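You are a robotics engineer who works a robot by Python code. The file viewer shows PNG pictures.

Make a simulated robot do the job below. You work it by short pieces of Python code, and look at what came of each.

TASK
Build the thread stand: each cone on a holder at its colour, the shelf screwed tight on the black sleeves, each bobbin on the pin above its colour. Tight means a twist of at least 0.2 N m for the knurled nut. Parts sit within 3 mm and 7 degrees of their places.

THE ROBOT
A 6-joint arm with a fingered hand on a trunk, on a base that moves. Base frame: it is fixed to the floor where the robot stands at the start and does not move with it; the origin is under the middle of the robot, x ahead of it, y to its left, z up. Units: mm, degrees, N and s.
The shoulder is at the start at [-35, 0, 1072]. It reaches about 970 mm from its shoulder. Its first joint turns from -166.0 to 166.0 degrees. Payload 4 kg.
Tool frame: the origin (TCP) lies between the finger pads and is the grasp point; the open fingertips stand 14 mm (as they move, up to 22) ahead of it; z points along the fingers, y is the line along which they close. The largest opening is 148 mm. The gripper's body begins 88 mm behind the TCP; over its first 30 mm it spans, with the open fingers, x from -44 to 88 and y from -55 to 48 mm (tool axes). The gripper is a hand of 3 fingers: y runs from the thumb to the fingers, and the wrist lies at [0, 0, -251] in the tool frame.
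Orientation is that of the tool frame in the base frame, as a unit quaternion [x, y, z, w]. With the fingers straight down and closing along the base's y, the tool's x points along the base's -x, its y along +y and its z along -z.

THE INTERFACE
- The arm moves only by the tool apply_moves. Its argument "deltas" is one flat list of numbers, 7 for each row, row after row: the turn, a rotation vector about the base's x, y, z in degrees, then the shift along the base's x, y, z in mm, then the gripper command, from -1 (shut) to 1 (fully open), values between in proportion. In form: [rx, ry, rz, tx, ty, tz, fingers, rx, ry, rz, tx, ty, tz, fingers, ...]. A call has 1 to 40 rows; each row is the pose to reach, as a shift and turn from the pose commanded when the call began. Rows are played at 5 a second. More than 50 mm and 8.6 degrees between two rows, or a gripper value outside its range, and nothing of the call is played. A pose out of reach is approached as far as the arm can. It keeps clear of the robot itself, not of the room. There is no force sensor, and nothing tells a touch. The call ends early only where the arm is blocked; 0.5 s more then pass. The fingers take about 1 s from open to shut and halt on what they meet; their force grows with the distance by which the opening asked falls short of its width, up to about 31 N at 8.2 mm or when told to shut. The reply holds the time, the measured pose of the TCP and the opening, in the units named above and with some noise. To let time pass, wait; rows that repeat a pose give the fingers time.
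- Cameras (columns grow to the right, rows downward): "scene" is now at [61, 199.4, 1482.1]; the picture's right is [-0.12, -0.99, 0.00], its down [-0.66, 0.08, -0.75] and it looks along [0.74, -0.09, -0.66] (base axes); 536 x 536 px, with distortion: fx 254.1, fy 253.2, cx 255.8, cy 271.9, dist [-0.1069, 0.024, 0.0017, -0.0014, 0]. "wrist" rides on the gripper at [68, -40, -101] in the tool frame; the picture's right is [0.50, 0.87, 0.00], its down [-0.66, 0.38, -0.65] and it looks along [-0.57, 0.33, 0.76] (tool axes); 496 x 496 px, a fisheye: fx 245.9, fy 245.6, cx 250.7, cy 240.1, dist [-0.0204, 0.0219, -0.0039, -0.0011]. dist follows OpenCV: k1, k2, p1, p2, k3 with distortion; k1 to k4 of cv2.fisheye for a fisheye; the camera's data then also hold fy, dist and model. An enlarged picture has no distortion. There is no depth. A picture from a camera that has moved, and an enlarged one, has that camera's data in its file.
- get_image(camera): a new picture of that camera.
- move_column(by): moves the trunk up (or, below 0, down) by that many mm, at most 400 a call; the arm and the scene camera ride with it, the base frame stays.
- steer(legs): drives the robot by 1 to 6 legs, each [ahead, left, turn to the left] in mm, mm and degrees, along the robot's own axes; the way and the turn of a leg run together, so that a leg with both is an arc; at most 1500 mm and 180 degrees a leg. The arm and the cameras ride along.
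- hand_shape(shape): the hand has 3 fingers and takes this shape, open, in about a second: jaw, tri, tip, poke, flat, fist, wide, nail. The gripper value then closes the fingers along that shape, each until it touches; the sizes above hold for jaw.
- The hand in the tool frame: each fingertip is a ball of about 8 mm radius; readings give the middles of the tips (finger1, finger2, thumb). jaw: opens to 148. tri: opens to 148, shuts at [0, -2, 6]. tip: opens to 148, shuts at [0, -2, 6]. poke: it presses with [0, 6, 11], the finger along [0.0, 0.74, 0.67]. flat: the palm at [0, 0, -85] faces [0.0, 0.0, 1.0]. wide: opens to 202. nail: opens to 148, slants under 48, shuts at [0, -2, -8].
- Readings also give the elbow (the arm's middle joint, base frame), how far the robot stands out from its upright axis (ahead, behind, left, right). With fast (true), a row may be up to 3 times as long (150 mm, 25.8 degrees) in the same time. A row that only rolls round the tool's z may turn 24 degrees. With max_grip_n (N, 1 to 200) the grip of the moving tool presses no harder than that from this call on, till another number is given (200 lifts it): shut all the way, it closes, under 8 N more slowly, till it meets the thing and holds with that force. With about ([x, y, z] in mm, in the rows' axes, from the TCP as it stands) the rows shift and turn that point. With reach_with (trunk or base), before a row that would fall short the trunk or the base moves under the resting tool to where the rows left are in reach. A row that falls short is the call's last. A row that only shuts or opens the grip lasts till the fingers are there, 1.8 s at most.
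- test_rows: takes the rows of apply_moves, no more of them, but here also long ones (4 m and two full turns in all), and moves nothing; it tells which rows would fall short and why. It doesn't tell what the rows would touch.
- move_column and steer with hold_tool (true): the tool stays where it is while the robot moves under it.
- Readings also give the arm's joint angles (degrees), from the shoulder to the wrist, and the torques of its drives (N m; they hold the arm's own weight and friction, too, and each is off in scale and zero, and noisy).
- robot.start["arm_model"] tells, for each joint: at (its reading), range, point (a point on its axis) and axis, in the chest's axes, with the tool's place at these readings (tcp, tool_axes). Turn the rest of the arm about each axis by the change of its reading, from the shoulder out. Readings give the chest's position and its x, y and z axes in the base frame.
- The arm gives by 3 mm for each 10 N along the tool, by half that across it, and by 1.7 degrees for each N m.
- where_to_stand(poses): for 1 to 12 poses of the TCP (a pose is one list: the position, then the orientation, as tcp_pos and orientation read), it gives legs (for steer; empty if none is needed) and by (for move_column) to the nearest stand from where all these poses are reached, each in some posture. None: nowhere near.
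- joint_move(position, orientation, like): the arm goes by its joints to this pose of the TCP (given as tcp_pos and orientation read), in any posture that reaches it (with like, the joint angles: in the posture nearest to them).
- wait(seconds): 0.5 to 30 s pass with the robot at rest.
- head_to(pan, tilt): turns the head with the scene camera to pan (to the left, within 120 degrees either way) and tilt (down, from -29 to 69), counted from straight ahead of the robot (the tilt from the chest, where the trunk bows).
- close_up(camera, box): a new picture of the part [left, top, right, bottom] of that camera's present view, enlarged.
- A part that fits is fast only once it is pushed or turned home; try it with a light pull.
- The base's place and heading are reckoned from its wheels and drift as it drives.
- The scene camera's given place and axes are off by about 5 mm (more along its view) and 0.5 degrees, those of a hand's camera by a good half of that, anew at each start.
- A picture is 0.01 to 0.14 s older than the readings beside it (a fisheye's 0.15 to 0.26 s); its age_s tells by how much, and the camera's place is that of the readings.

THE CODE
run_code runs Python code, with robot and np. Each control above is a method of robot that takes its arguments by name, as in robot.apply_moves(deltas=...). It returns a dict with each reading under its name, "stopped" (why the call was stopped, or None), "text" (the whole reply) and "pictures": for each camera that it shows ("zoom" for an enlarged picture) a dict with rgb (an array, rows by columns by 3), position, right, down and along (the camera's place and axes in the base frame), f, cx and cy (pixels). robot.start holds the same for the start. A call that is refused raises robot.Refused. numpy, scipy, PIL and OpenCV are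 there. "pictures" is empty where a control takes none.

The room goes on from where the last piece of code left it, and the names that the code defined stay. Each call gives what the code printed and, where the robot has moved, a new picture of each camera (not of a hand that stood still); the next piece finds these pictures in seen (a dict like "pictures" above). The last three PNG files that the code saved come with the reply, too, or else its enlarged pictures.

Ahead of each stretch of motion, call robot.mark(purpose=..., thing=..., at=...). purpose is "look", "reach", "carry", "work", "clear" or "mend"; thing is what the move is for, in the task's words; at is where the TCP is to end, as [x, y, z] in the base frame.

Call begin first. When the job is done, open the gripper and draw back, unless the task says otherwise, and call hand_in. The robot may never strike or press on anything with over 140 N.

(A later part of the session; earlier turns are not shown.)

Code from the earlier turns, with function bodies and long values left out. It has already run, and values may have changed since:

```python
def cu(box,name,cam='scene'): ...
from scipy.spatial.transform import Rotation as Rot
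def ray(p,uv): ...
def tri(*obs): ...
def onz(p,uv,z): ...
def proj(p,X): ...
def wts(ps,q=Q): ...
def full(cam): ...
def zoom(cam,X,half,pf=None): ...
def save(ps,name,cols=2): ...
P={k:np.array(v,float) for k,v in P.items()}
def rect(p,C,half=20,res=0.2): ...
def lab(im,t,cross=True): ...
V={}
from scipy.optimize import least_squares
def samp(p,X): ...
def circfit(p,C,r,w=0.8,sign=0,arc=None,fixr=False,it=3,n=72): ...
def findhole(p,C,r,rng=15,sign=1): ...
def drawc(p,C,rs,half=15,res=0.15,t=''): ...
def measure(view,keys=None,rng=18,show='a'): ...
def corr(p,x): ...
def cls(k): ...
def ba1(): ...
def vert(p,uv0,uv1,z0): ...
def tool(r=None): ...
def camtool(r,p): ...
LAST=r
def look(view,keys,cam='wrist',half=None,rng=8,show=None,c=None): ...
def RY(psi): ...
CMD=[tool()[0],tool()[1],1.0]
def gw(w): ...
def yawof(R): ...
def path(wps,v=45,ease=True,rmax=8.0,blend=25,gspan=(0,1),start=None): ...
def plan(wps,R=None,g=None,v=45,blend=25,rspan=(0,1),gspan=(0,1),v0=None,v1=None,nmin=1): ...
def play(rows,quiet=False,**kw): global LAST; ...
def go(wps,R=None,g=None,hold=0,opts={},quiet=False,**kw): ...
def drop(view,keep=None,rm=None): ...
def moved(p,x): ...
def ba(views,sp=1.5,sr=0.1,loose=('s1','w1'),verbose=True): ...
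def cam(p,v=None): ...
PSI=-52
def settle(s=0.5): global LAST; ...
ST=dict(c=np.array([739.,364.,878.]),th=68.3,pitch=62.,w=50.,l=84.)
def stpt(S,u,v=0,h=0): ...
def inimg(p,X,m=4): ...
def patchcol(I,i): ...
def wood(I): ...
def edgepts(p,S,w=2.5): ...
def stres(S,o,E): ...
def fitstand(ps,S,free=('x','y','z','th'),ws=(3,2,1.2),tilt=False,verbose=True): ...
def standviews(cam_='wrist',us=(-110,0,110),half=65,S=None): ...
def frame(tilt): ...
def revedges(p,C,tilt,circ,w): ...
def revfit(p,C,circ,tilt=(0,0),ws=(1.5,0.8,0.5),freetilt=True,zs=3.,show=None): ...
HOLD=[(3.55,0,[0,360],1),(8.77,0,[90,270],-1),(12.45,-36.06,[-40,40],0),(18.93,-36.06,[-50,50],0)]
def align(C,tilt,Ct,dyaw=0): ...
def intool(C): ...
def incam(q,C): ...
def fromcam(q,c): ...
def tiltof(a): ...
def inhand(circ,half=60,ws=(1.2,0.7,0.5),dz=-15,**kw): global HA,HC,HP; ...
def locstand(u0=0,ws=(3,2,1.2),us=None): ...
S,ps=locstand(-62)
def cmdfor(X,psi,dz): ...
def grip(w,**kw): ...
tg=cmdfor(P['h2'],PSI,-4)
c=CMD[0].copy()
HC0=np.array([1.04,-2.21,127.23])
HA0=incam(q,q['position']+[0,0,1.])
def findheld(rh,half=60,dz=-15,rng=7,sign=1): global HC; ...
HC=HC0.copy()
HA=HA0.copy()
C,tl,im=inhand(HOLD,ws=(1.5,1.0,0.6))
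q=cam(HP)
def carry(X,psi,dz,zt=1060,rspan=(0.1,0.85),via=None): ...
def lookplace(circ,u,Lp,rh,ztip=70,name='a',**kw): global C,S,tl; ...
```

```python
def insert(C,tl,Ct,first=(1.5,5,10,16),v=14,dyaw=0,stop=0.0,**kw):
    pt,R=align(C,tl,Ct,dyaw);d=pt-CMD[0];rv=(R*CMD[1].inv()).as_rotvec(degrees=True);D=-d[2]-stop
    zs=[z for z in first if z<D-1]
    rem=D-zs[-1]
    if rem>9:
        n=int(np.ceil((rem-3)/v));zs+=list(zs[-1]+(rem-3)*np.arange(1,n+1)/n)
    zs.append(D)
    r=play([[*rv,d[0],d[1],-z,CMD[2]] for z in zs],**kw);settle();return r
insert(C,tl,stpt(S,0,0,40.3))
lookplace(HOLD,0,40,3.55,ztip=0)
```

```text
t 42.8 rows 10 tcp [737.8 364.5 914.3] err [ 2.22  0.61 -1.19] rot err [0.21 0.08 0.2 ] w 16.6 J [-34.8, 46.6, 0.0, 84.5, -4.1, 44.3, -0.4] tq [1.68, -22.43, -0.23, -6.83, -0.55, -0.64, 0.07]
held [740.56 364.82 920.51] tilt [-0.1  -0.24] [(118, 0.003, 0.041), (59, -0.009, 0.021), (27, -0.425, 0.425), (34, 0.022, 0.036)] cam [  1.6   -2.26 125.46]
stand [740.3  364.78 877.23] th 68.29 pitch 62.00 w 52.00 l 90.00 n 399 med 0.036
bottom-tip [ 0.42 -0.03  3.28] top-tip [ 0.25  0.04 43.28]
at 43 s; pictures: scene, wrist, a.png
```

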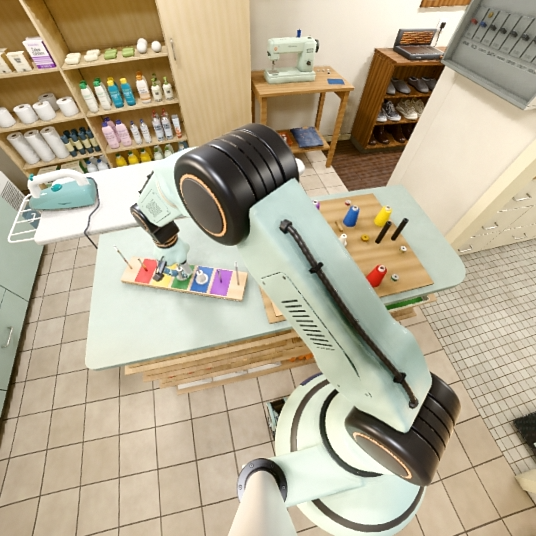

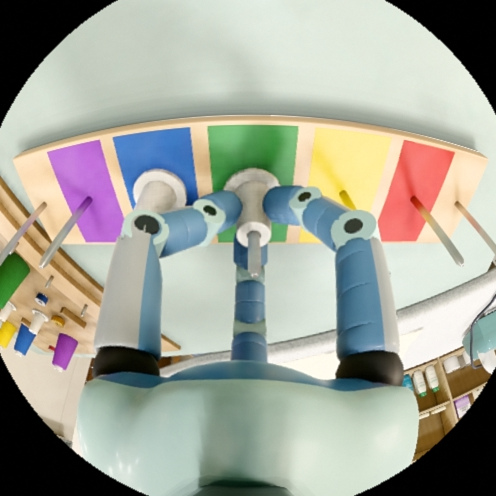

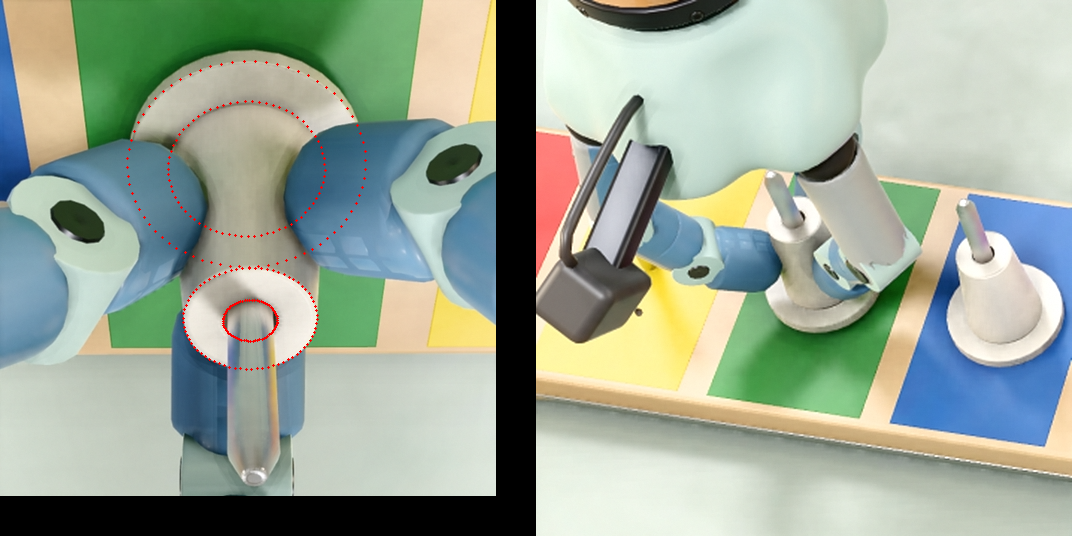

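```python
def release(thing,w=44,dz=0,zup=1045):
    if dz: play([[0,0,0,0,0,dz,CMD[2]]],quiet=True)
    robot.mark(purpose="clear",thing=thing,at=[float(CMD[0][0]),float(CMD[0][1]),zup]);grip(w,quiet=True)
def reach(k,thing,psi,dz,zt=1045,zap=985,rspan=(0.15,0.6),pre=None):
    tg=cmdfor(P[k],psi,dz);robot.mark(purpose="reach",thing=thing,at=tg.tolist());c=CMD[0].copy()
    u=(c-tg)[:2];u=u/np.linalg.norm(u)*50
    r=go([[c[0],c[1],zt],[tg[0]+u[0],tg[1]+u[1],zt],[tg[0],tg[1],zap],tg],RY(psi),blend=[55,50,35],rspan=rspan);settle()
def lookpick(k,circ,rh,name='a',**kw):
    global HC,HA,C,tl
    q=cam(full('wrist'));HC=incam(q,P[k]+[1.5,-1,-1]);HA=incam(q,q['position']+[0,0,1.]);findheld(rh)
    C,tl,im=inhand(circ,ws=(1.5,1.0,0.6),**kw);q=cam(HP);o=C-fromcam(q,HCN);print('offset from axis',o);save([im],name);return o
HCN=np.array([0.7,-1.6,127.1])
release("holder",dz=-2)
reach('h3',"holder",PSI,-2)
o=lookpick('h3',HOLD,3.55)
```

```text
t 49.6 rows 20 tcp [ 764.  -177.2  903.8] err [ 2.48 -1.75 -0.76] rot err [0.05 0.1  0.3 ] w 45.2 J [22.1, 43.3, 0.0, 93.2, 2.3, 39.9, -61.8] tq [1.08, -21.71, -0.14, -5.64, 0.06, -0.03, 0.11]
held [ 767.68 -178.    905.23] tilt [-0.15 -0.09] [(120, -0.022, 0.023), (60, 0.008, 0.012), (27, -0.029, 0.036), (34, 0.025, 0.028)] cam [  0.89  -3.86 130.13]
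offset from axis [ 0.32  0.04 -3.77]
at 50 s; pictures: scene, wrist, a.png
```

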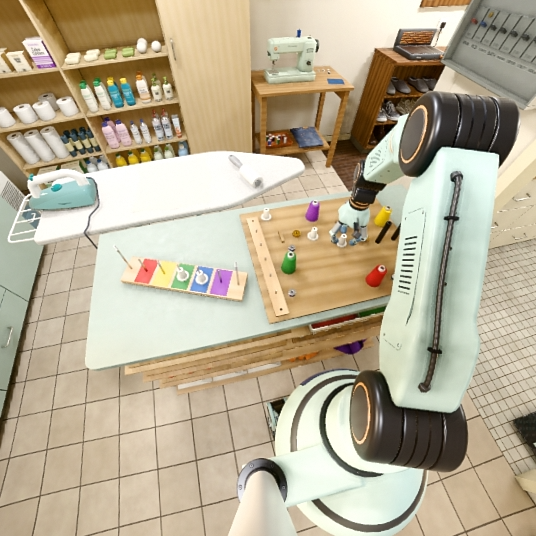

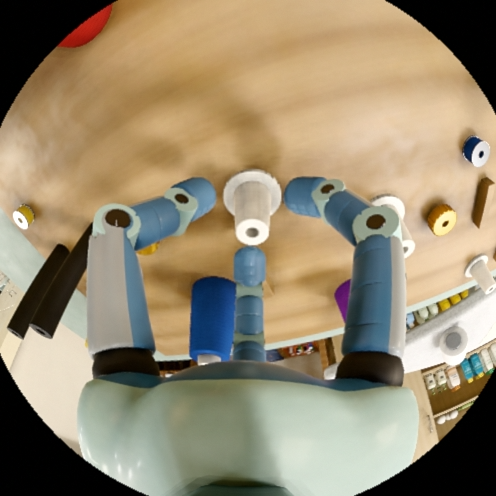

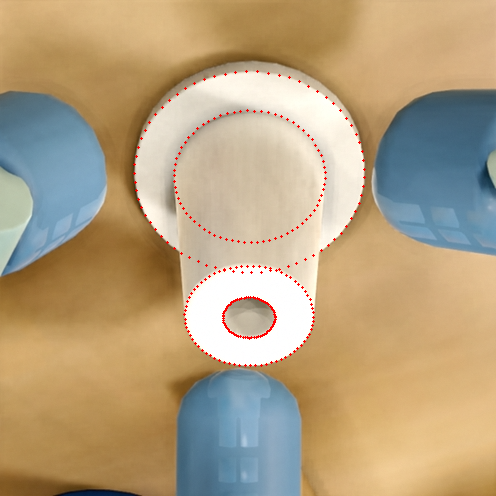

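```python
grip(0,max_grip_n=15)
robot.mark(purpose="carry",thing="holder",at=cmdfor(stpt(ST,-124,0,40),PSI,-1).tolist())
carry(stpt(ST,-124,0,70+10+40),PSI,-1,zt=1065)
lookplace(HOLD,-124,40,3.55)
pp=zoom('wrist',stpt(S,-177.5,0,118),40);save([pp],'b')
```

```text
t 51.8 rows 1 tcp [ 764.  -177.1  904.2] err [ 2.48 -1.65 -0.36] rot err [0.05 0.1  0.3 ] w 18.0 J [22.1, 43.2, 0.0, 93.3, 2.3, 39.8, -61.8] tq [1.26, -20.86, -0.15, -5.89, 0.04, -0.03, 0.05]
t 55.6 rows 17 tcp [691.  250.3 994. ] err [ 1.79  0.87 -1.4 ] rot err [0.05 0.1  0.3 ] w 17.6 J [-27.1, 27.6, 0.0, 105.4, -2.7, 43.6, -9.1] tq [0.51, -18.03, -0.11, -5.95, 0.09, -0.08, 0.01]
held [692.89 248.22 995.  ] tilt [-0.07 -0.56] [(120, 0.003, 0.009), (60, 0.004, 0.012), (27, 0.019, 0.061), (34, -0.014, 0.034)] cam [ -1.06  -5.19 128.42]
stand [740.3  364.15 876.78] th 68.23 pitch 62.00 w 52.00 l 90.00 n 412 med 0.027
bottom-tip [-1.04 -0.81  8.22] top-tip [-1.43 -0.76 48.22]
at 56 s; pictures: scene, wrist, a.png, b.png
```

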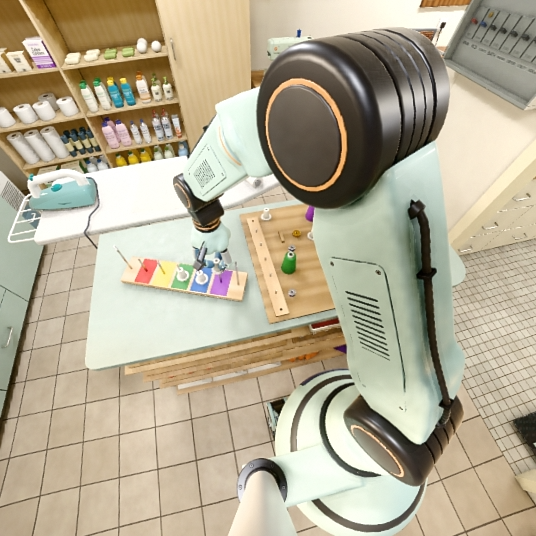

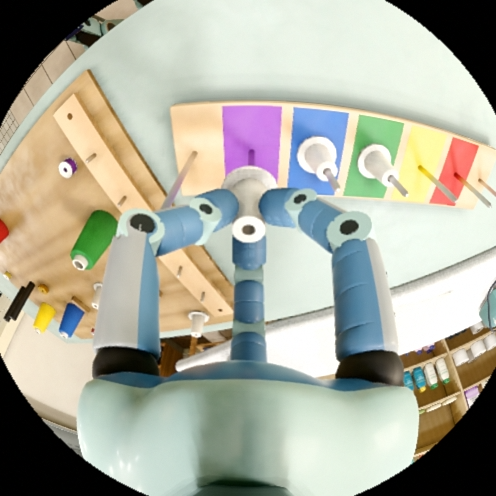

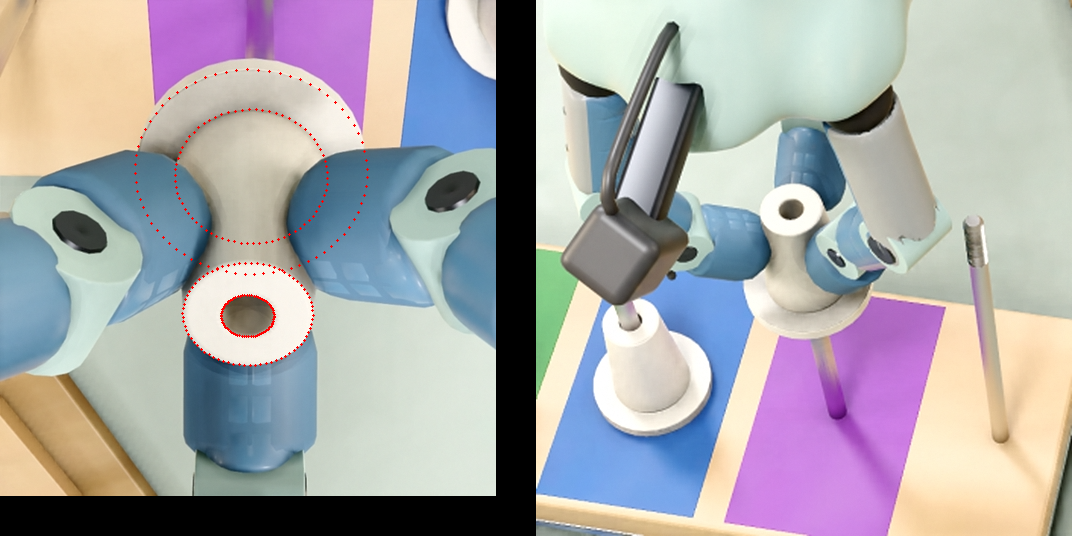

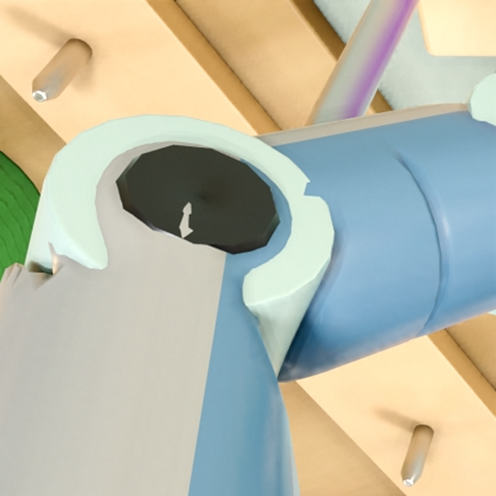

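```python
insert(C,tl,stpt(S,-124,0,40.3))
lookplace(HOLD,-124,40,3.55,ztip=0)
```

```text
t 58.4 rows 10 tcp [692.7 249.3 918.3] err [ 2.07 -0.9   0.79] rot err [ 0.03 -0.1   0.3 ] w 17.5 J [-26.5, 35.9, 0.0, 106.2, -2.5, 34.8, -9.5] tq [1.15, -17.46, -0.01, -3.94, -0.33, 0.5, 0.1]
held [692.11 249.29 920.17] tilt [-0.04 -0.13] [(117, 0.009, 0.021), (56, -0.017, 0.021), (27, -0.097, 0.097), (34, 0.023, 0.034)] cam [ -0.61  -5.31 127.77]
stand [738.37 365.02 877.37] th 68.40 pitch 62.00 w 52.00 l 90.00 n 275 med 0.036
bottom-tip [-0.52 -0.48  2.8 ] top-tip [-0.61 -0.45 42.8 ]
at 59 s; pictures: scene, wrist, a.png
```

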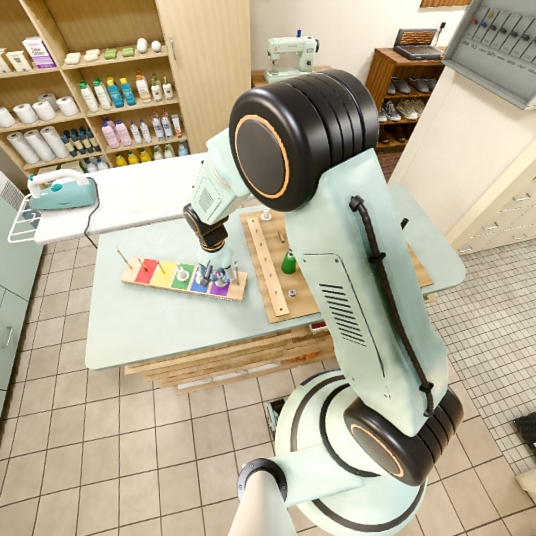

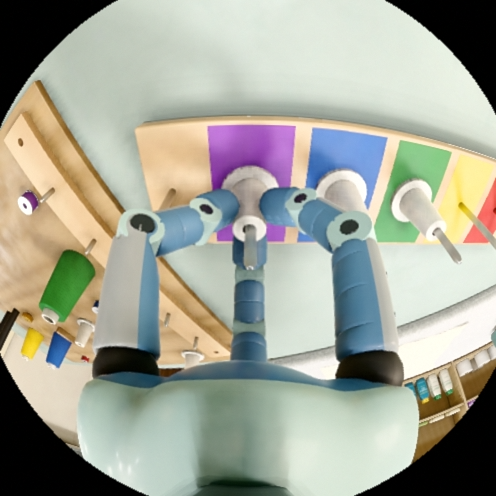

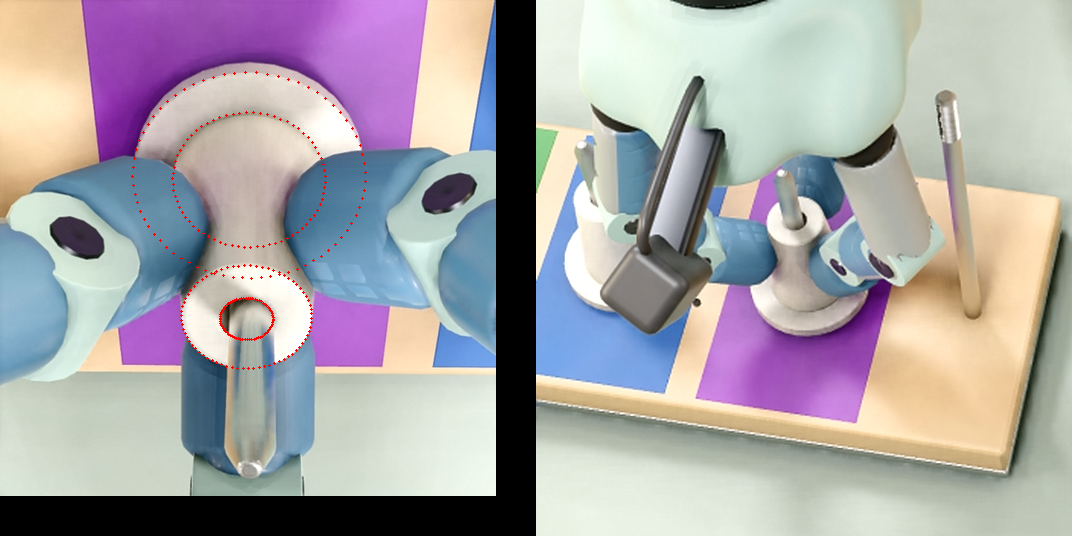

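```python
release("holder",dz=-2)
reach('h4',"holder",PSI,-3,zt=1050)
o=lookpick('h4',HOLD,3.55)
Sx=fitstand([cam(p,'s2') for p in standviews('scene',half=40)],ST)
save([zoom('scene',stpt(ST,-62,0,20),36)],'b')
```

```text
t 64.2 rows 16 tcp [813.  -89.4 904. ] err [ 2.76 -1.07  0.44] rot err [ 0.    0.   -0.21] w 44.3 J [12.1, 45.5, 0.0, 88.0, 1.2, 42.7, -50.6] tq [0.7, -21.87, -0.15, -5.69, -0.02, -0.06, 0.08]
held [816.42 -90.27 905.68] tilt [-0.07 -0.1 ] [(120, 0.001, 0.011), (60, -0.007, 0.013), (27, -0.033, 0.043), (34, 0.018, 0.023)] cam [  1.76  -3.34 130.09]
offset from axis [ 0.99  0.72 -3.4 ]
stand [740.81 363.75 875.6 ] th 68.28 pitch 62.00 w 52.00 l 90.00 n 694 med 0.059
at 65 s; pictures: scene, wrist, a.png, b.png
```

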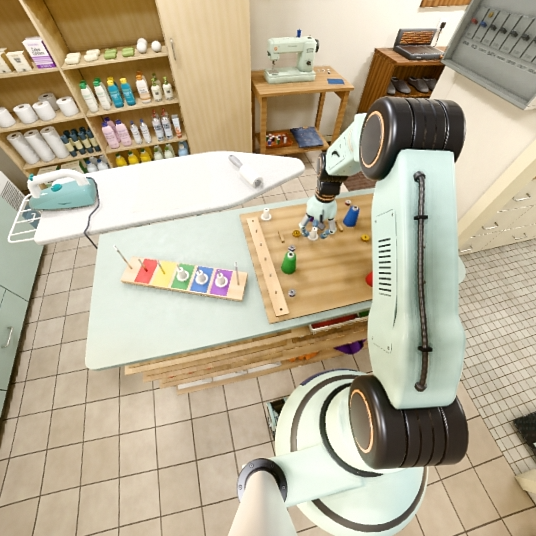

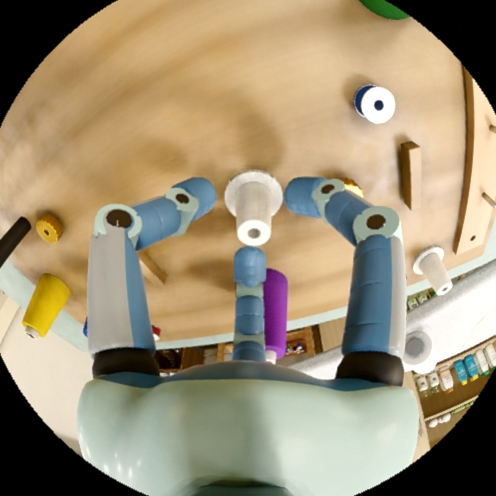

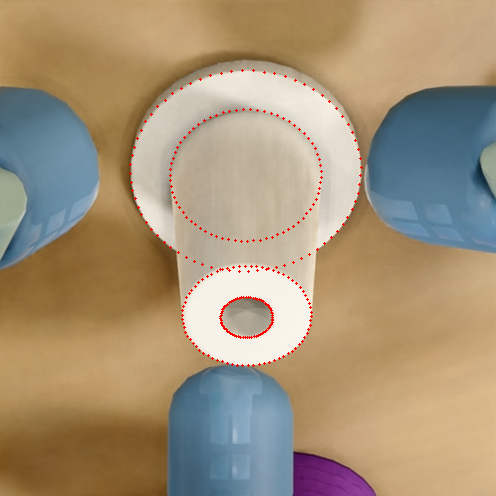

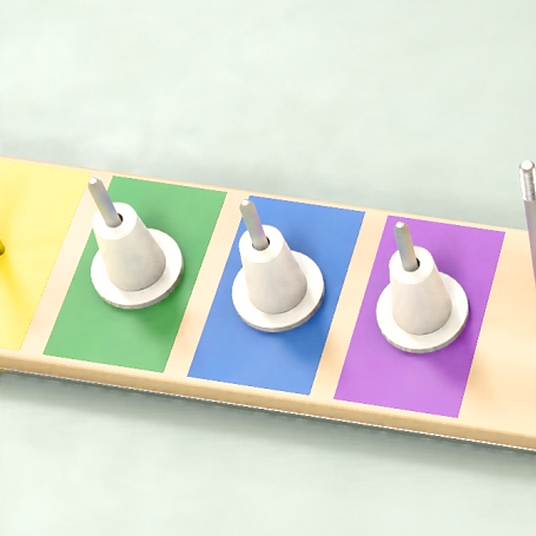

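```python
grip(0,max_grip_n=15)
robot.mark(purpose="carry",thing="holder",at=cmdfor(stpt(ST,62,0,40),PSI,-1).tolist())
carry(stpt(ST,62,0,70+10+40),PSI,-1,zt=1035)
lookplace(HOLD,62,40,3.55)
```

```text
t 66.8 rows 1 tcp [812.7 -89.3 904.3] err [ 2.46 -0.97  0.74] rot err [ 0.    0.   -0.21] w 15.5 J [12.1, 45.4, 0.0, 88.1, 1.2, 42.6, -50.6] tq [1.03, -21.82, -0.32, -6.03, 0.04, -0.01, 0.06]
t 70.9 rows 18 tcp [759.7 420.3 993.8] err [ 1.86 -2.01 -1.6 ] rot err [ 0.   -0.   -0.21] w 15.1 J [-37.9, 48.6, 0.0, 65.7, -2.8, 62.6, 1.5] tq [0.0, -23.33, -0.19, -7.51, 0.1, 0.09, 0.06]
held [764.78 420.95 996.18] tilt [-1.27  1.02] [(120, -0.004, 0.009), (60, 0.005, 0.017), (27, 0.001, 0.103), (34, -0.007, 0.032)] cam [  1.9   -2.38 131.04]
stand [738.73 364.63 878.54] th 68.28 pitch 62.00 w 52.00 l 90.00 n 524 med 0.039
bottom-tip [ 2.39 -2.17  7.66] top-tip [ 3.1  -1.28 47.65]
at 71 s; pictures: scene, wrist, a.png
```

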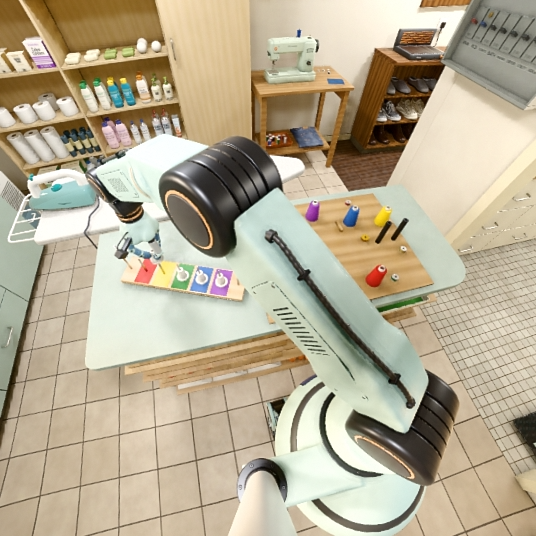

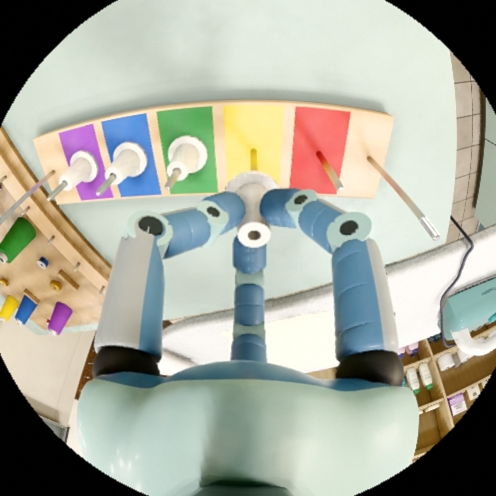

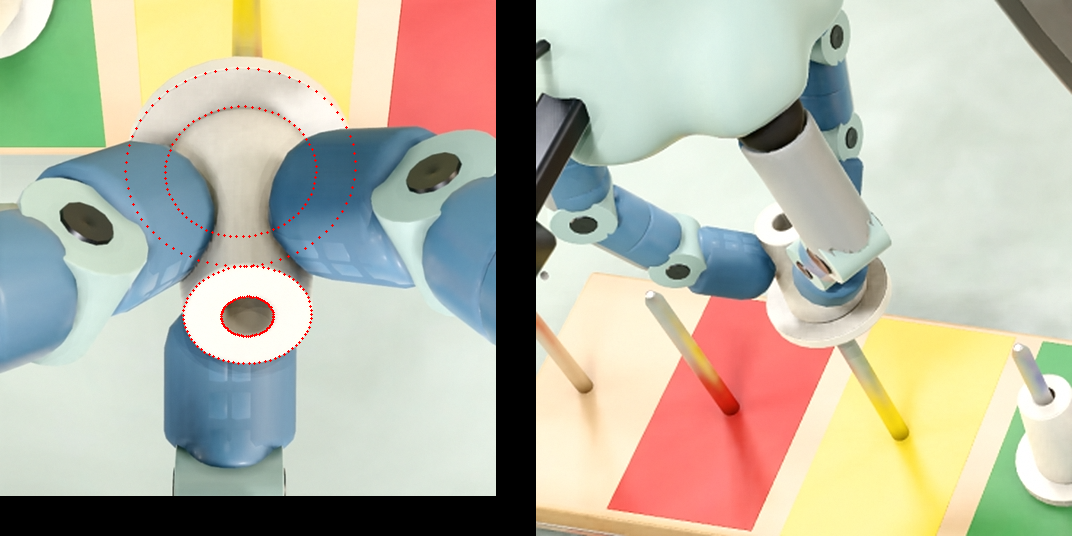

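```python
insert(C,tl,stpt(S,62,0,39.5),first=(1,3.5,8,15))
lookplace(HOLD,62,40,3.55,ztip=0)
```

```text
t 73.6 rows 10 tcp [758.3 422.7 915. ] err [ 3.52 -0.95 -2.14] rot err [ 0.07  0.37 -0.1 ] w 14.5 J [-37.7, 53.6, 0.0, 69.8, -2.4, 52.0, 1.4] tq [-0.19, -23.53, -0.27, -6.28, 0.01, -0.08, 0.08]
held [762.19 421.71 917.97] tilt [-0.05 -0.27] [(117, -0.0, 0.022), (60, -0.01, 0.023), (27, -0.081, 0.093), (34, 0.024, 0.036)] cam [  1.8   -2.51 130.55]
stand [739.25 363.56 877.64] th 68.40 pitch 62.00 w 52.00 l 90.00 n 310 med 0.028
bottom-tip [0.3  0.46 0.33] top-tip [ 0.12  0.5  40.33]
at 74 s; pictures: scene, wrist, a.png
```

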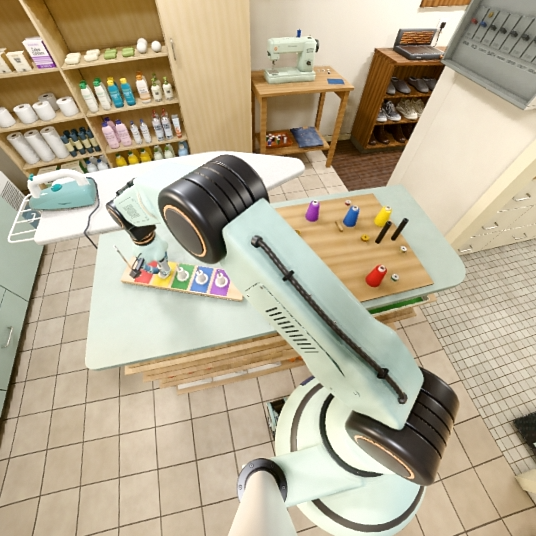

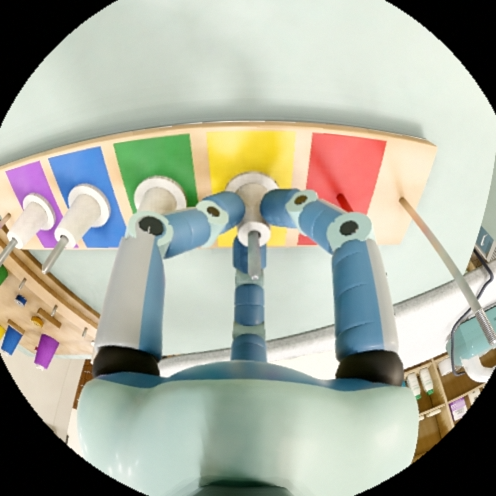

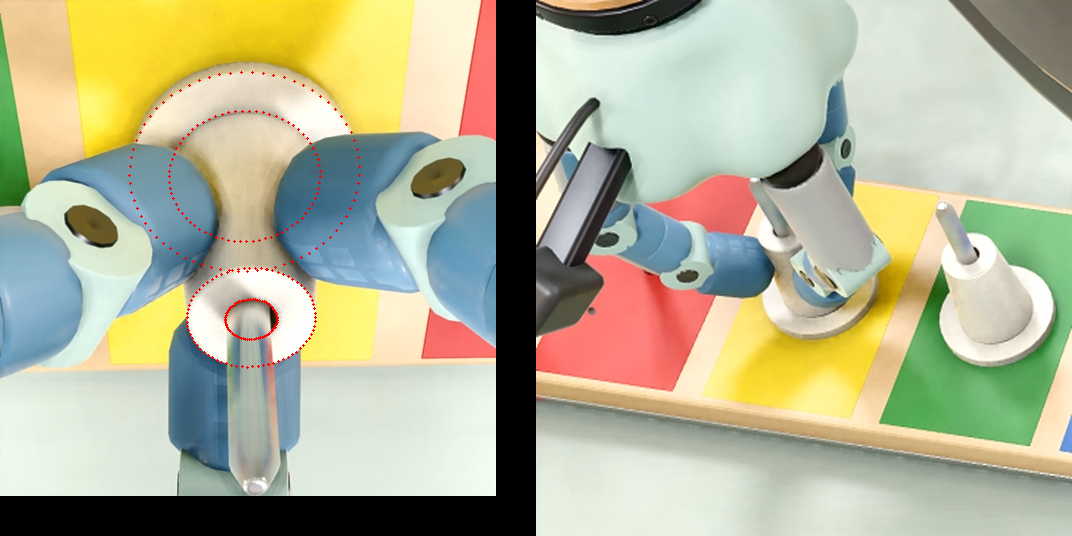

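```python
release("holder")
reach('h0',"holder",PSI,-3,zt=1010,zap=975)
o=lookpick('h0',HOLD,3.55)
```

```text
t 78.8 rows 16 tcp [934.6  52.  904.4] err [0.88 1.84 0.84] rot err [ 0.05 -0.15 -0.05] w 46.0 J [-1.8, 62.3, 0.0, 51.9, -0.2, 61.8, -35.9] tq [0.52, -25.77, -0.09, -7.26, -0.02, -0.02, 0.11]
held [939.49  47.8  906.3 ] tilt [-0.09 -0.08] [(120, -0.007, 0.013), (60, -0.001, 0.012), (27, -0.035, 0.035), (34, 0.02, 0.026)] cam [ -0.26  -1.51 132.38]
offset from axis [ 2.93 -2.23 -3.9 ]
at 79 s; pictures: scene, wrist, a.png
```

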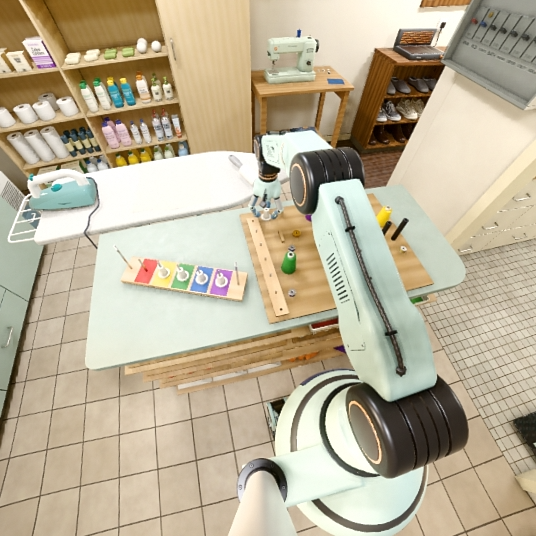

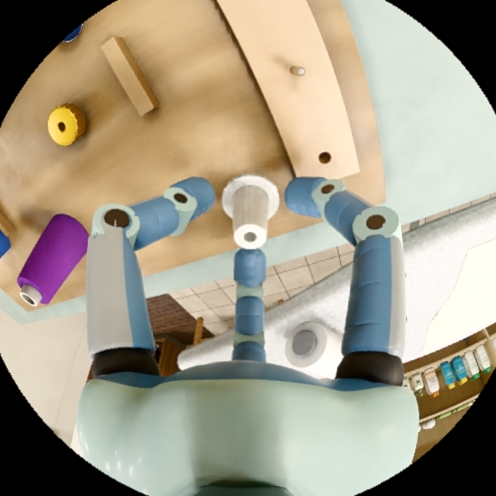

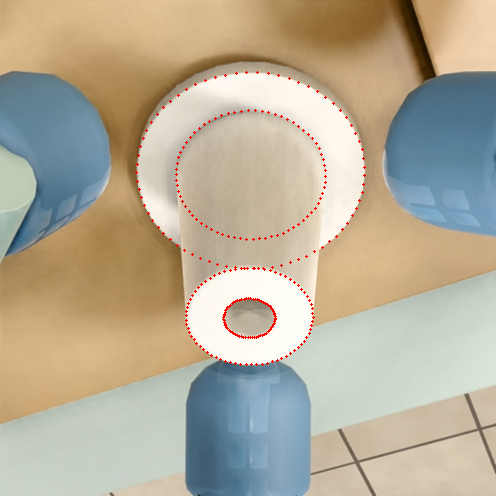

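```python
def close(o,n=15,dz=0):
    d=[o[0],o[1],dz] if (np.hypot(*o[:2])>1.5 or dz) else [0,0,0]
    rows=([[0,0,0,*d,CMD[2]]] if any(d) else [])+[[0,0,0,*d,-1]]
    r=play(rows,max_grip_n=n);print(r['fingertips'])
close(o*0.85)
robot.mark(purpose="carry",thing="holder",at=cmdfor(stpt(ST,124,0,40),PSI,-1).tolist())
carry(stpt(ST,124,0,70+10+40),PSI,-1,zt=1030)
lookplace(HOLD,124,40,3.55)
```

```text
t 81.5 rows 2 tcp [938.3  50.7 903.8] err [2.09 2.43 0.24] rot err [ 0.05 -0.15 -0.05] w 17.6 J [-1.6, 62.9, 0.0, 50.4, -0.1, 62.5, -36.1] tq [0.59, -25.45, -0.08, -7.37, 0.06, -0.02, 0.07]
[[11.3, 5.5, 4.9], [-12.9, 7.6, 5.1], [0.4, -16.4, 5.4]]
t 85.2 rows 16 tcp [782.5 479.8 993.8] err [ 1.79 -0.14 -1.6 ] rot err [ 0.05 -0.15 -0.05] w 17.3 J [-40.7, 60.8, 0.0, 41.6, -2.8, 74.5, 3.7] tq [0.02, -25.76, 0.02, -7.41, 0.13, -0.06, 0.04]
held [784.75 476.09 994.08] tilt [ 1.07 -0.48] [(120, -0.018, 0.018), (60, 0.023, 0.024), (27, 0.003, 0.109), (34, -0.009, 0.05)] cam [ -2.67  -3.34 129.96]
stand [738.67 364.33 877.1 ] th 68.22 pitch 62.00 w 52.00 l 90.00 n 413 med 0.032
bottom-tip [ 0.4  -2.64  6.99] top-tip [ 0.07 -3.39 46.98]
at 86 s; pictures: scene, wrist, a.png
```

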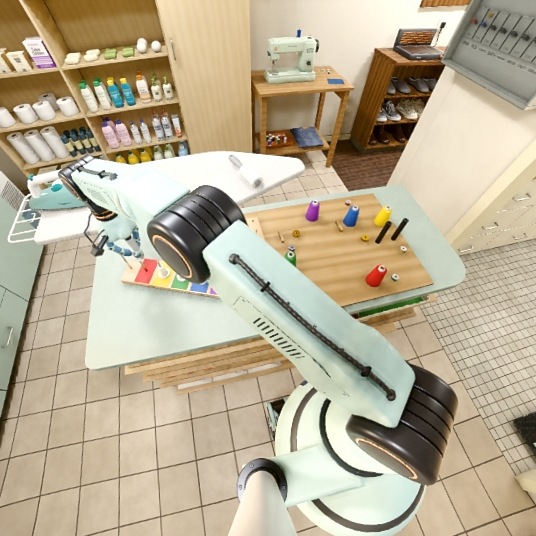

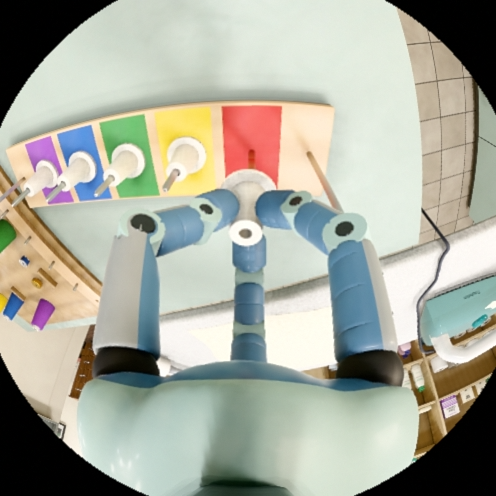

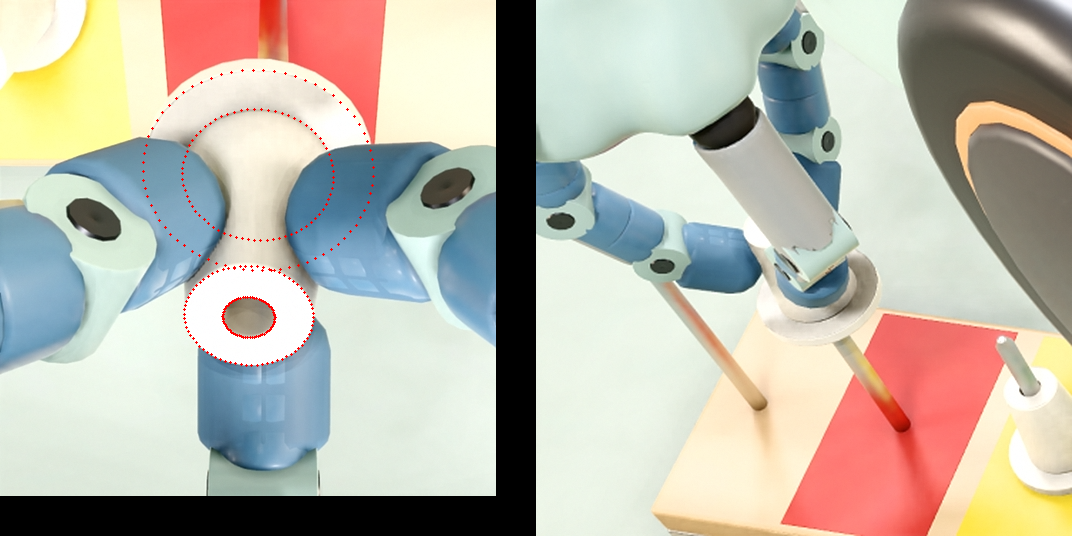

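```python
insert(C,tl,stpt(S,124,0,40.3),first=(1,3.5,8,15))
lookplace(HOLD,124,40,3.55,ztip=0)
```

```text
t 88.1 rows 10 tcp [783.4 483.8 916.8] err [ 2.76  0.48 -1.87] rot err [0.09 0.12 0.05] w 17.1 J [-40.7, 67.8, 0.0, 39.9, -3.1, 70.3, 4.0] tq [-0.09, -25.67, -0.19, -7.63, 0.05, 0.14, 0.04]
held [785.01 479.15 919.78] tilt [-0.79  0.81] [(116, -0.002, 0.022), (57, -0.014, 0.02), (27, -0.111, 0.111), (34, 0.024, 0.041)] cam [ -2.4   -3.2  129.68]
stand [739.   363.93 877.36] th 68.29 pitch 62.00 w 52.00 l 90.00 n 250 med 0.043
bottom-tip [-0.42 -0.54  2.42] top-tip [ 0.14  0.01 42.41]
at 89 s; pictures: scene, wrist, a.png
```

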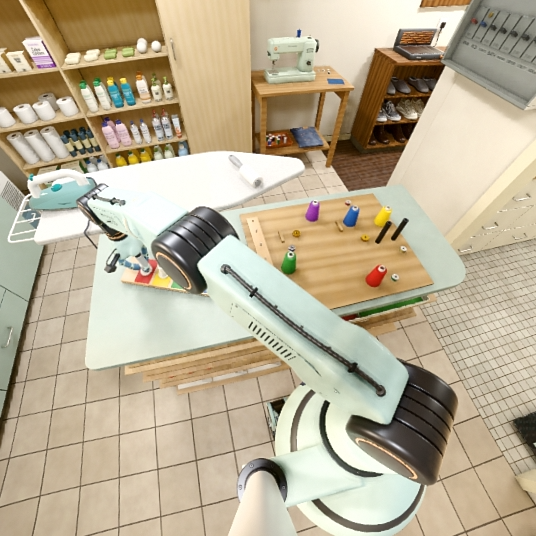

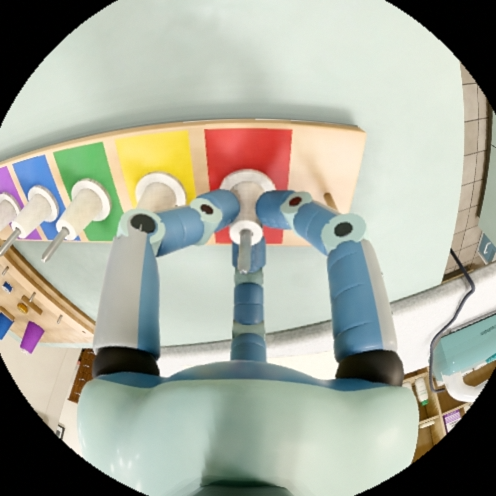

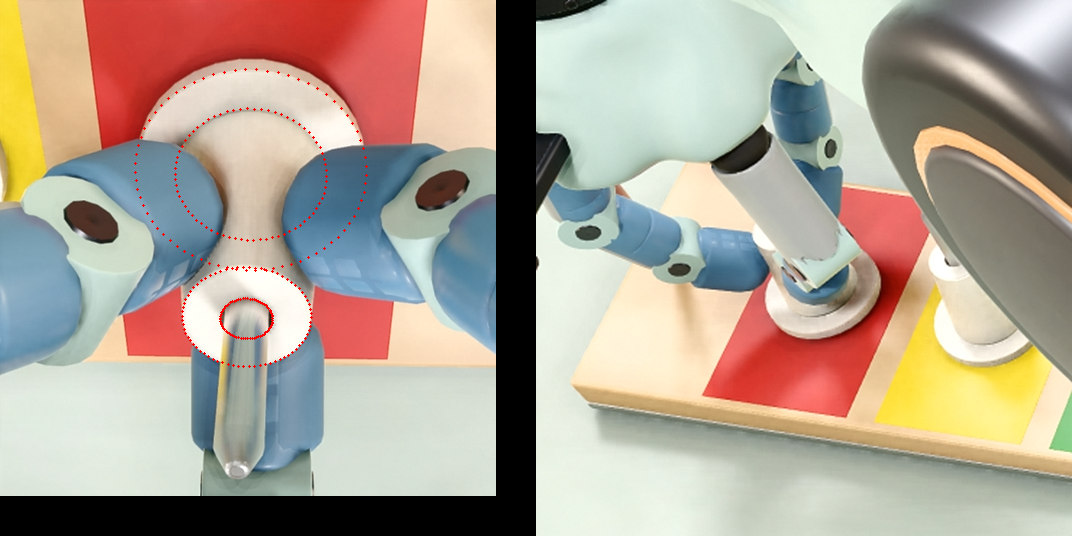

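```python
def radz(obs,C,r,h,arc,w=1.5,sign=0):
    """fit radius and height of a coaxial circle from several views"""
    for w_ in (w,w*0.6,0.5):
        Es=[(p['position'],revedges(p,C,(0,0),[(r,h,arc,sign)],w_)) for p in obs]
        def f(x):
            out=[]
            for o,E in Es:
                if len(E): X=o+E[:,:3]*((C[2]+x[1]-o[2])/E[:,2])[:,None];out.append(np.hypot(*(X-C)[:,:2].T)-x[0])
            return np.concatenate(out)
        s=least_squares(f,[r,h],loss='cauchy',f_scale=0.1);r,h=s.x
    return round(r,2),round(h,2),round(float(np.median(np.abs(s.fun))),3)
zc=cam(zoom('scene',P['cR']-[0,0,38],22),'s2');zg=cam(zoom('scene',P['cG']-[0,0,38],22),'s2')
ob=[cam(V[v]['cR'],v) for v in ('w1','w2','s1','s2')]
print('tube',radz(ob,P['cR'],8.3,0,[100,260],0.8))
print('thread top',radz(ob,P['cR'],15,-9,[90,270],2))
print('bottom',radz([zc],P['cR'],23,-75,[-70,70],3),radz([zg],P['cG'],23,-75,[-70,70],3))
print('tube base',radz(ob,P['cR'],9,-8,[-60,60],2))
CONE=[(6.37,0,[0,360],1),(8.3,0,[100,260],-1),(15,-9,[90,270],0),(23,-75,[-60,60],0)]
save([revfit(zc,P['cR'],CONE,ws=(0.3,),freetilt=False)[3],revfit(ob[1],P['cR'],CONE,ws=(0.3,),freetilt=False)[3]],'a')
```

```text
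tube (np.float64(8.47), np.float64(0.12), 0.046)
thread top (np.float64(16.34), np.float64(-7.9), 0.064)
bottom (np.float64(23.77), np.float64(-75.75), 0.149) (np.float64(23.81), np.float64(-75.52), 0.075)
tube base (np.float64(9.48), np.float64(-7.51), 0.09)
at 89 s; pictures: a.png
```

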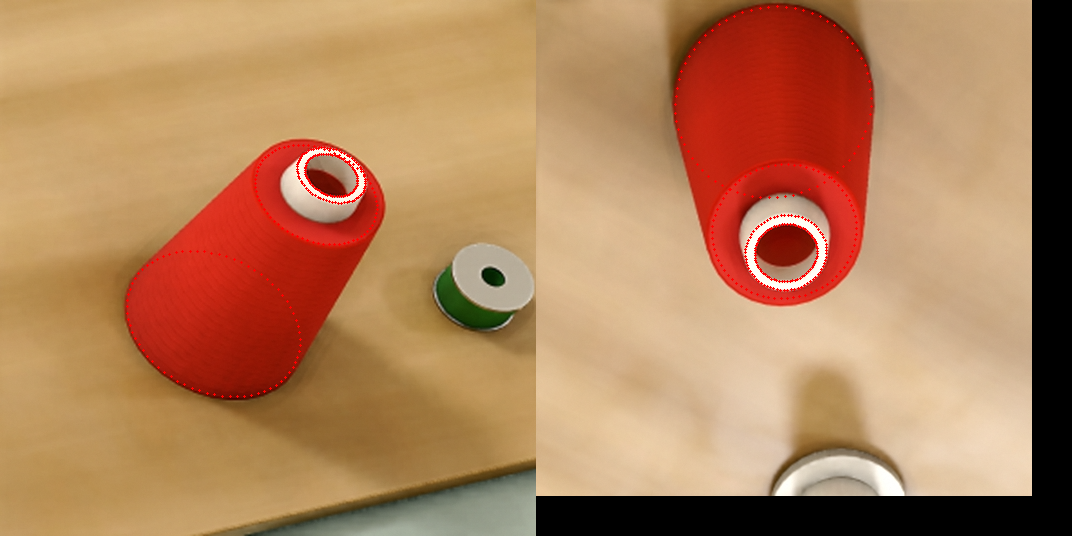

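```python
CONE=[(6.42,0,[0,360],1),(8.47,0,[100,260],-1),(16.34,-7.9,[-35,35,80,150,210,280],0),(23.8,-75.7,[-45,45],0)]
release("holder",w=58,dz=-1.5)
reach('cG',"green cone",PSI,-13,zt=1040,zap=1000)
HCN=HCN0=np.array([0.5,-1.8,127.1])
def axisoff(C):
    q=cam(HP);A=fromcam(q,HCN0);t,R=tool();a=R.apply([0,0,-1.]);A=A+a*((C-A)@a);return C-A,(C-fromcam(q,HCN0))@a+4.5
def lookpick(k,circ,rh,name='a',**kw):
    global HC,HA,C,tl
    q=cam(full('wrist'));HC=incam(q,P[k]+[1,-1,-1]);HA=incam(q,q['position']+[0,0,1.]);findheld(rh)
    C,tl,im=inhand(circ,ws=(1.5,1.0,0.6),**kw);o,h=axisoff(C);print('offset from axis',o,'top above TCP',h);save([im],name);return o
o=lookpick('cG',CONE,6.42,half=75,dz=-25)
```

```text
t 94.0 rows 17 tcp [703.2  32.6 927.8] err [ 1.83  0.41 -1.52] rot err [-0.1   0.05  0.05] w 58.7 J [-0.5, 30.0, 0.0, 115.5, -0.1, 30.4, -37.2] tq [1.3, -16.59, 0.08, -4.77, -0.03, -0.01, 0.01]
held [707.88  31.27 942.14] tilt [-0.1  -0.01] [(120, -0.004, 0.018), (54, 0.013, 0.014), (72, -0.023, 0.066), (30, -0.015, 0.029)] cam [ -0.18   4.96 121.5 ]
offset from axis [ 1.05 -1.11  0.  ] top above TCP 13.166603199993231
at 95 s; pictures: scene, wrist, a.png
```

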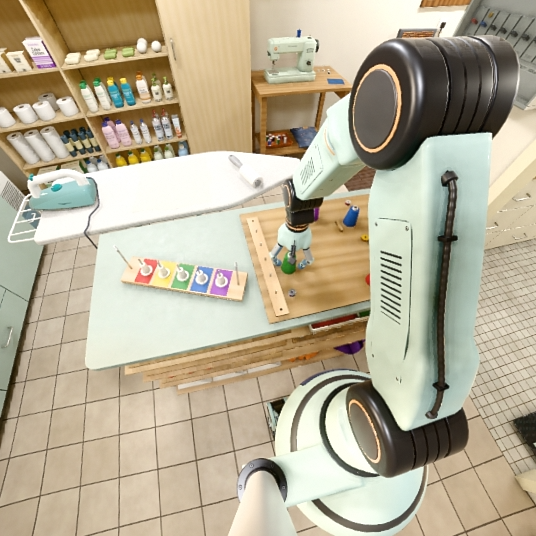

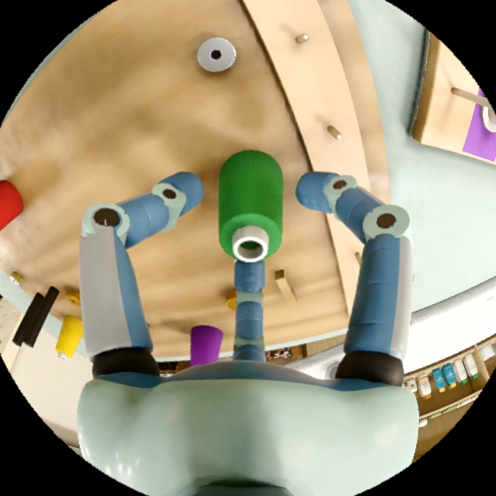

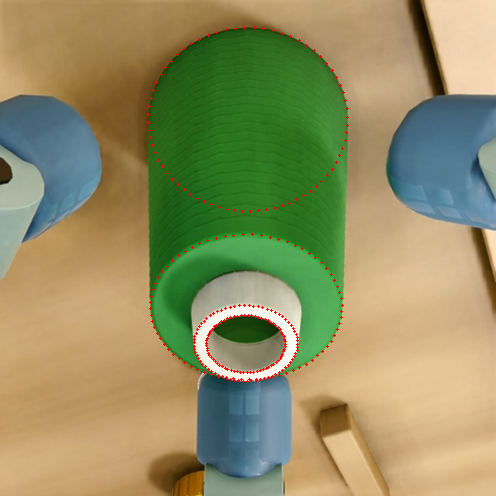

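```python
close(o*0.8,n=18)
robot.mark(purpose="carry",thing="green cone",at=cmdfor(stpt(ST,0,0,80),PSI,-13).tolist())
carry(stpt(ST,0,0,70+10+76),PSI,-13,zt=1050,via=(745,199,1050))
lookplace(CONE,0,76,6.42,half=75,dz=-25)
```

```text
t 96.2 rows 1 tcp [702.8  32.4 927.6] err [ 1.43  0.21 -1.72] rot err [-0.1   0.05  0.05] w 31.4 J [-0.5, 30.0, 0.0, 115.6, -0.2, 30.3, -37.2] tq [0.7, -16.83, -0.18, -5.28, 0.07, -0.09, 0.06]
[[21.1, 10.3, 5.3], [-19.6, 12.1, 6.5], [-0.1, -22.5, 5.6]]
t 99.3 rows 13 tcp [ 736.5  364.6 1018.1] err [ 1.54 -0.09 -1.3 ] rot err [-0.1   0.05  0.05] w 31.5 J [-35.3, 38.6, 0.0, 80.3, -2.9, 57.8, -1.1] tq [-0.03, -21.0, -0.17, -6.94, 0.11, -0.04, 0.04]
held [ 739.68  363.9  1032.8 ] tilt [0.04 0.37] [(120, -0.006, 0.014), (54, 0.016, 0.018), (72, -0.013, 0.047), (30, -0.002, 0.027)] cam [ -0.54   4.25 120.63]
stand [738.46 363.44 877.84] th 68.36 pitch 62.00 w 52.00 l 90.00 n 611 med 0.034
bottom-tip [0.73 0.51 8.96] top-tip [ 1.22  0.45 84.96]
at 100 s; pictures: scene, wrist, a.png
```

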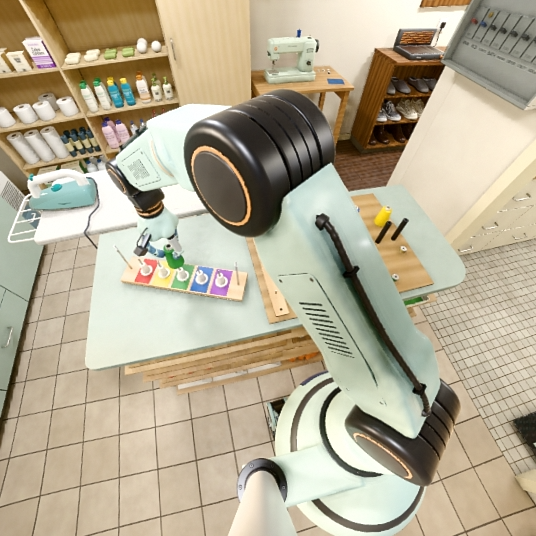

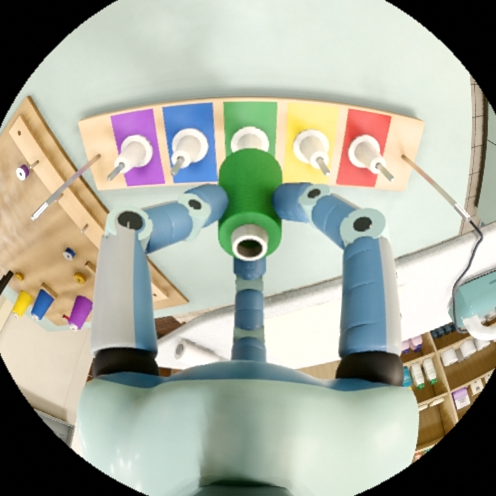

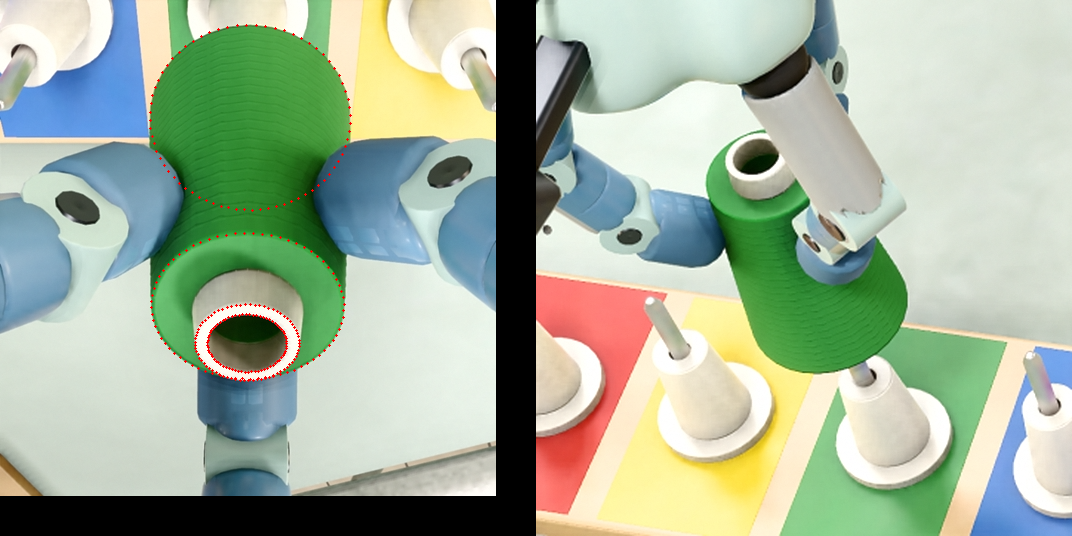

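```python
insert(C,tl,stpt(S,0,0,80.0),first=(4,14,28))
lookplace(CONE,0,76,6.42,ztip=4,half=75,dz=-25)
```

```text
t 101.7 rows 8 tcp [736.1 364.8 944.3] err [ 2.26  0.58 -0.12] rot err [-0.05 -0.09  0.05] w 31.6 J [-35.0, 44.2, 0.0, 83.7, -3.6, 48.6, -0.6] tq [0.82, -21.99, -0.19, -5.88, -0.07, 0.16, 0.04]
held [739.54 362.44 956.28] tilt [ 0.55 -0.23] [(120, 0.001, 0.016), (54, 0.009, 0.019), (72, -0.014, 0.067), (30, -0.005, 0.035)] cam [ -0.71   4.39 120.74]
stand [740.07 364.98 875.92] th 68.34 pitch 62.00 w 52.00 l 90.00 n 396 med 0.038
bottom-tip [-0.22 -1.81  0.37] top-tip [-0.52 -2.54 76.36]
at 102 s; pictures: scene, wrist, a.png
```

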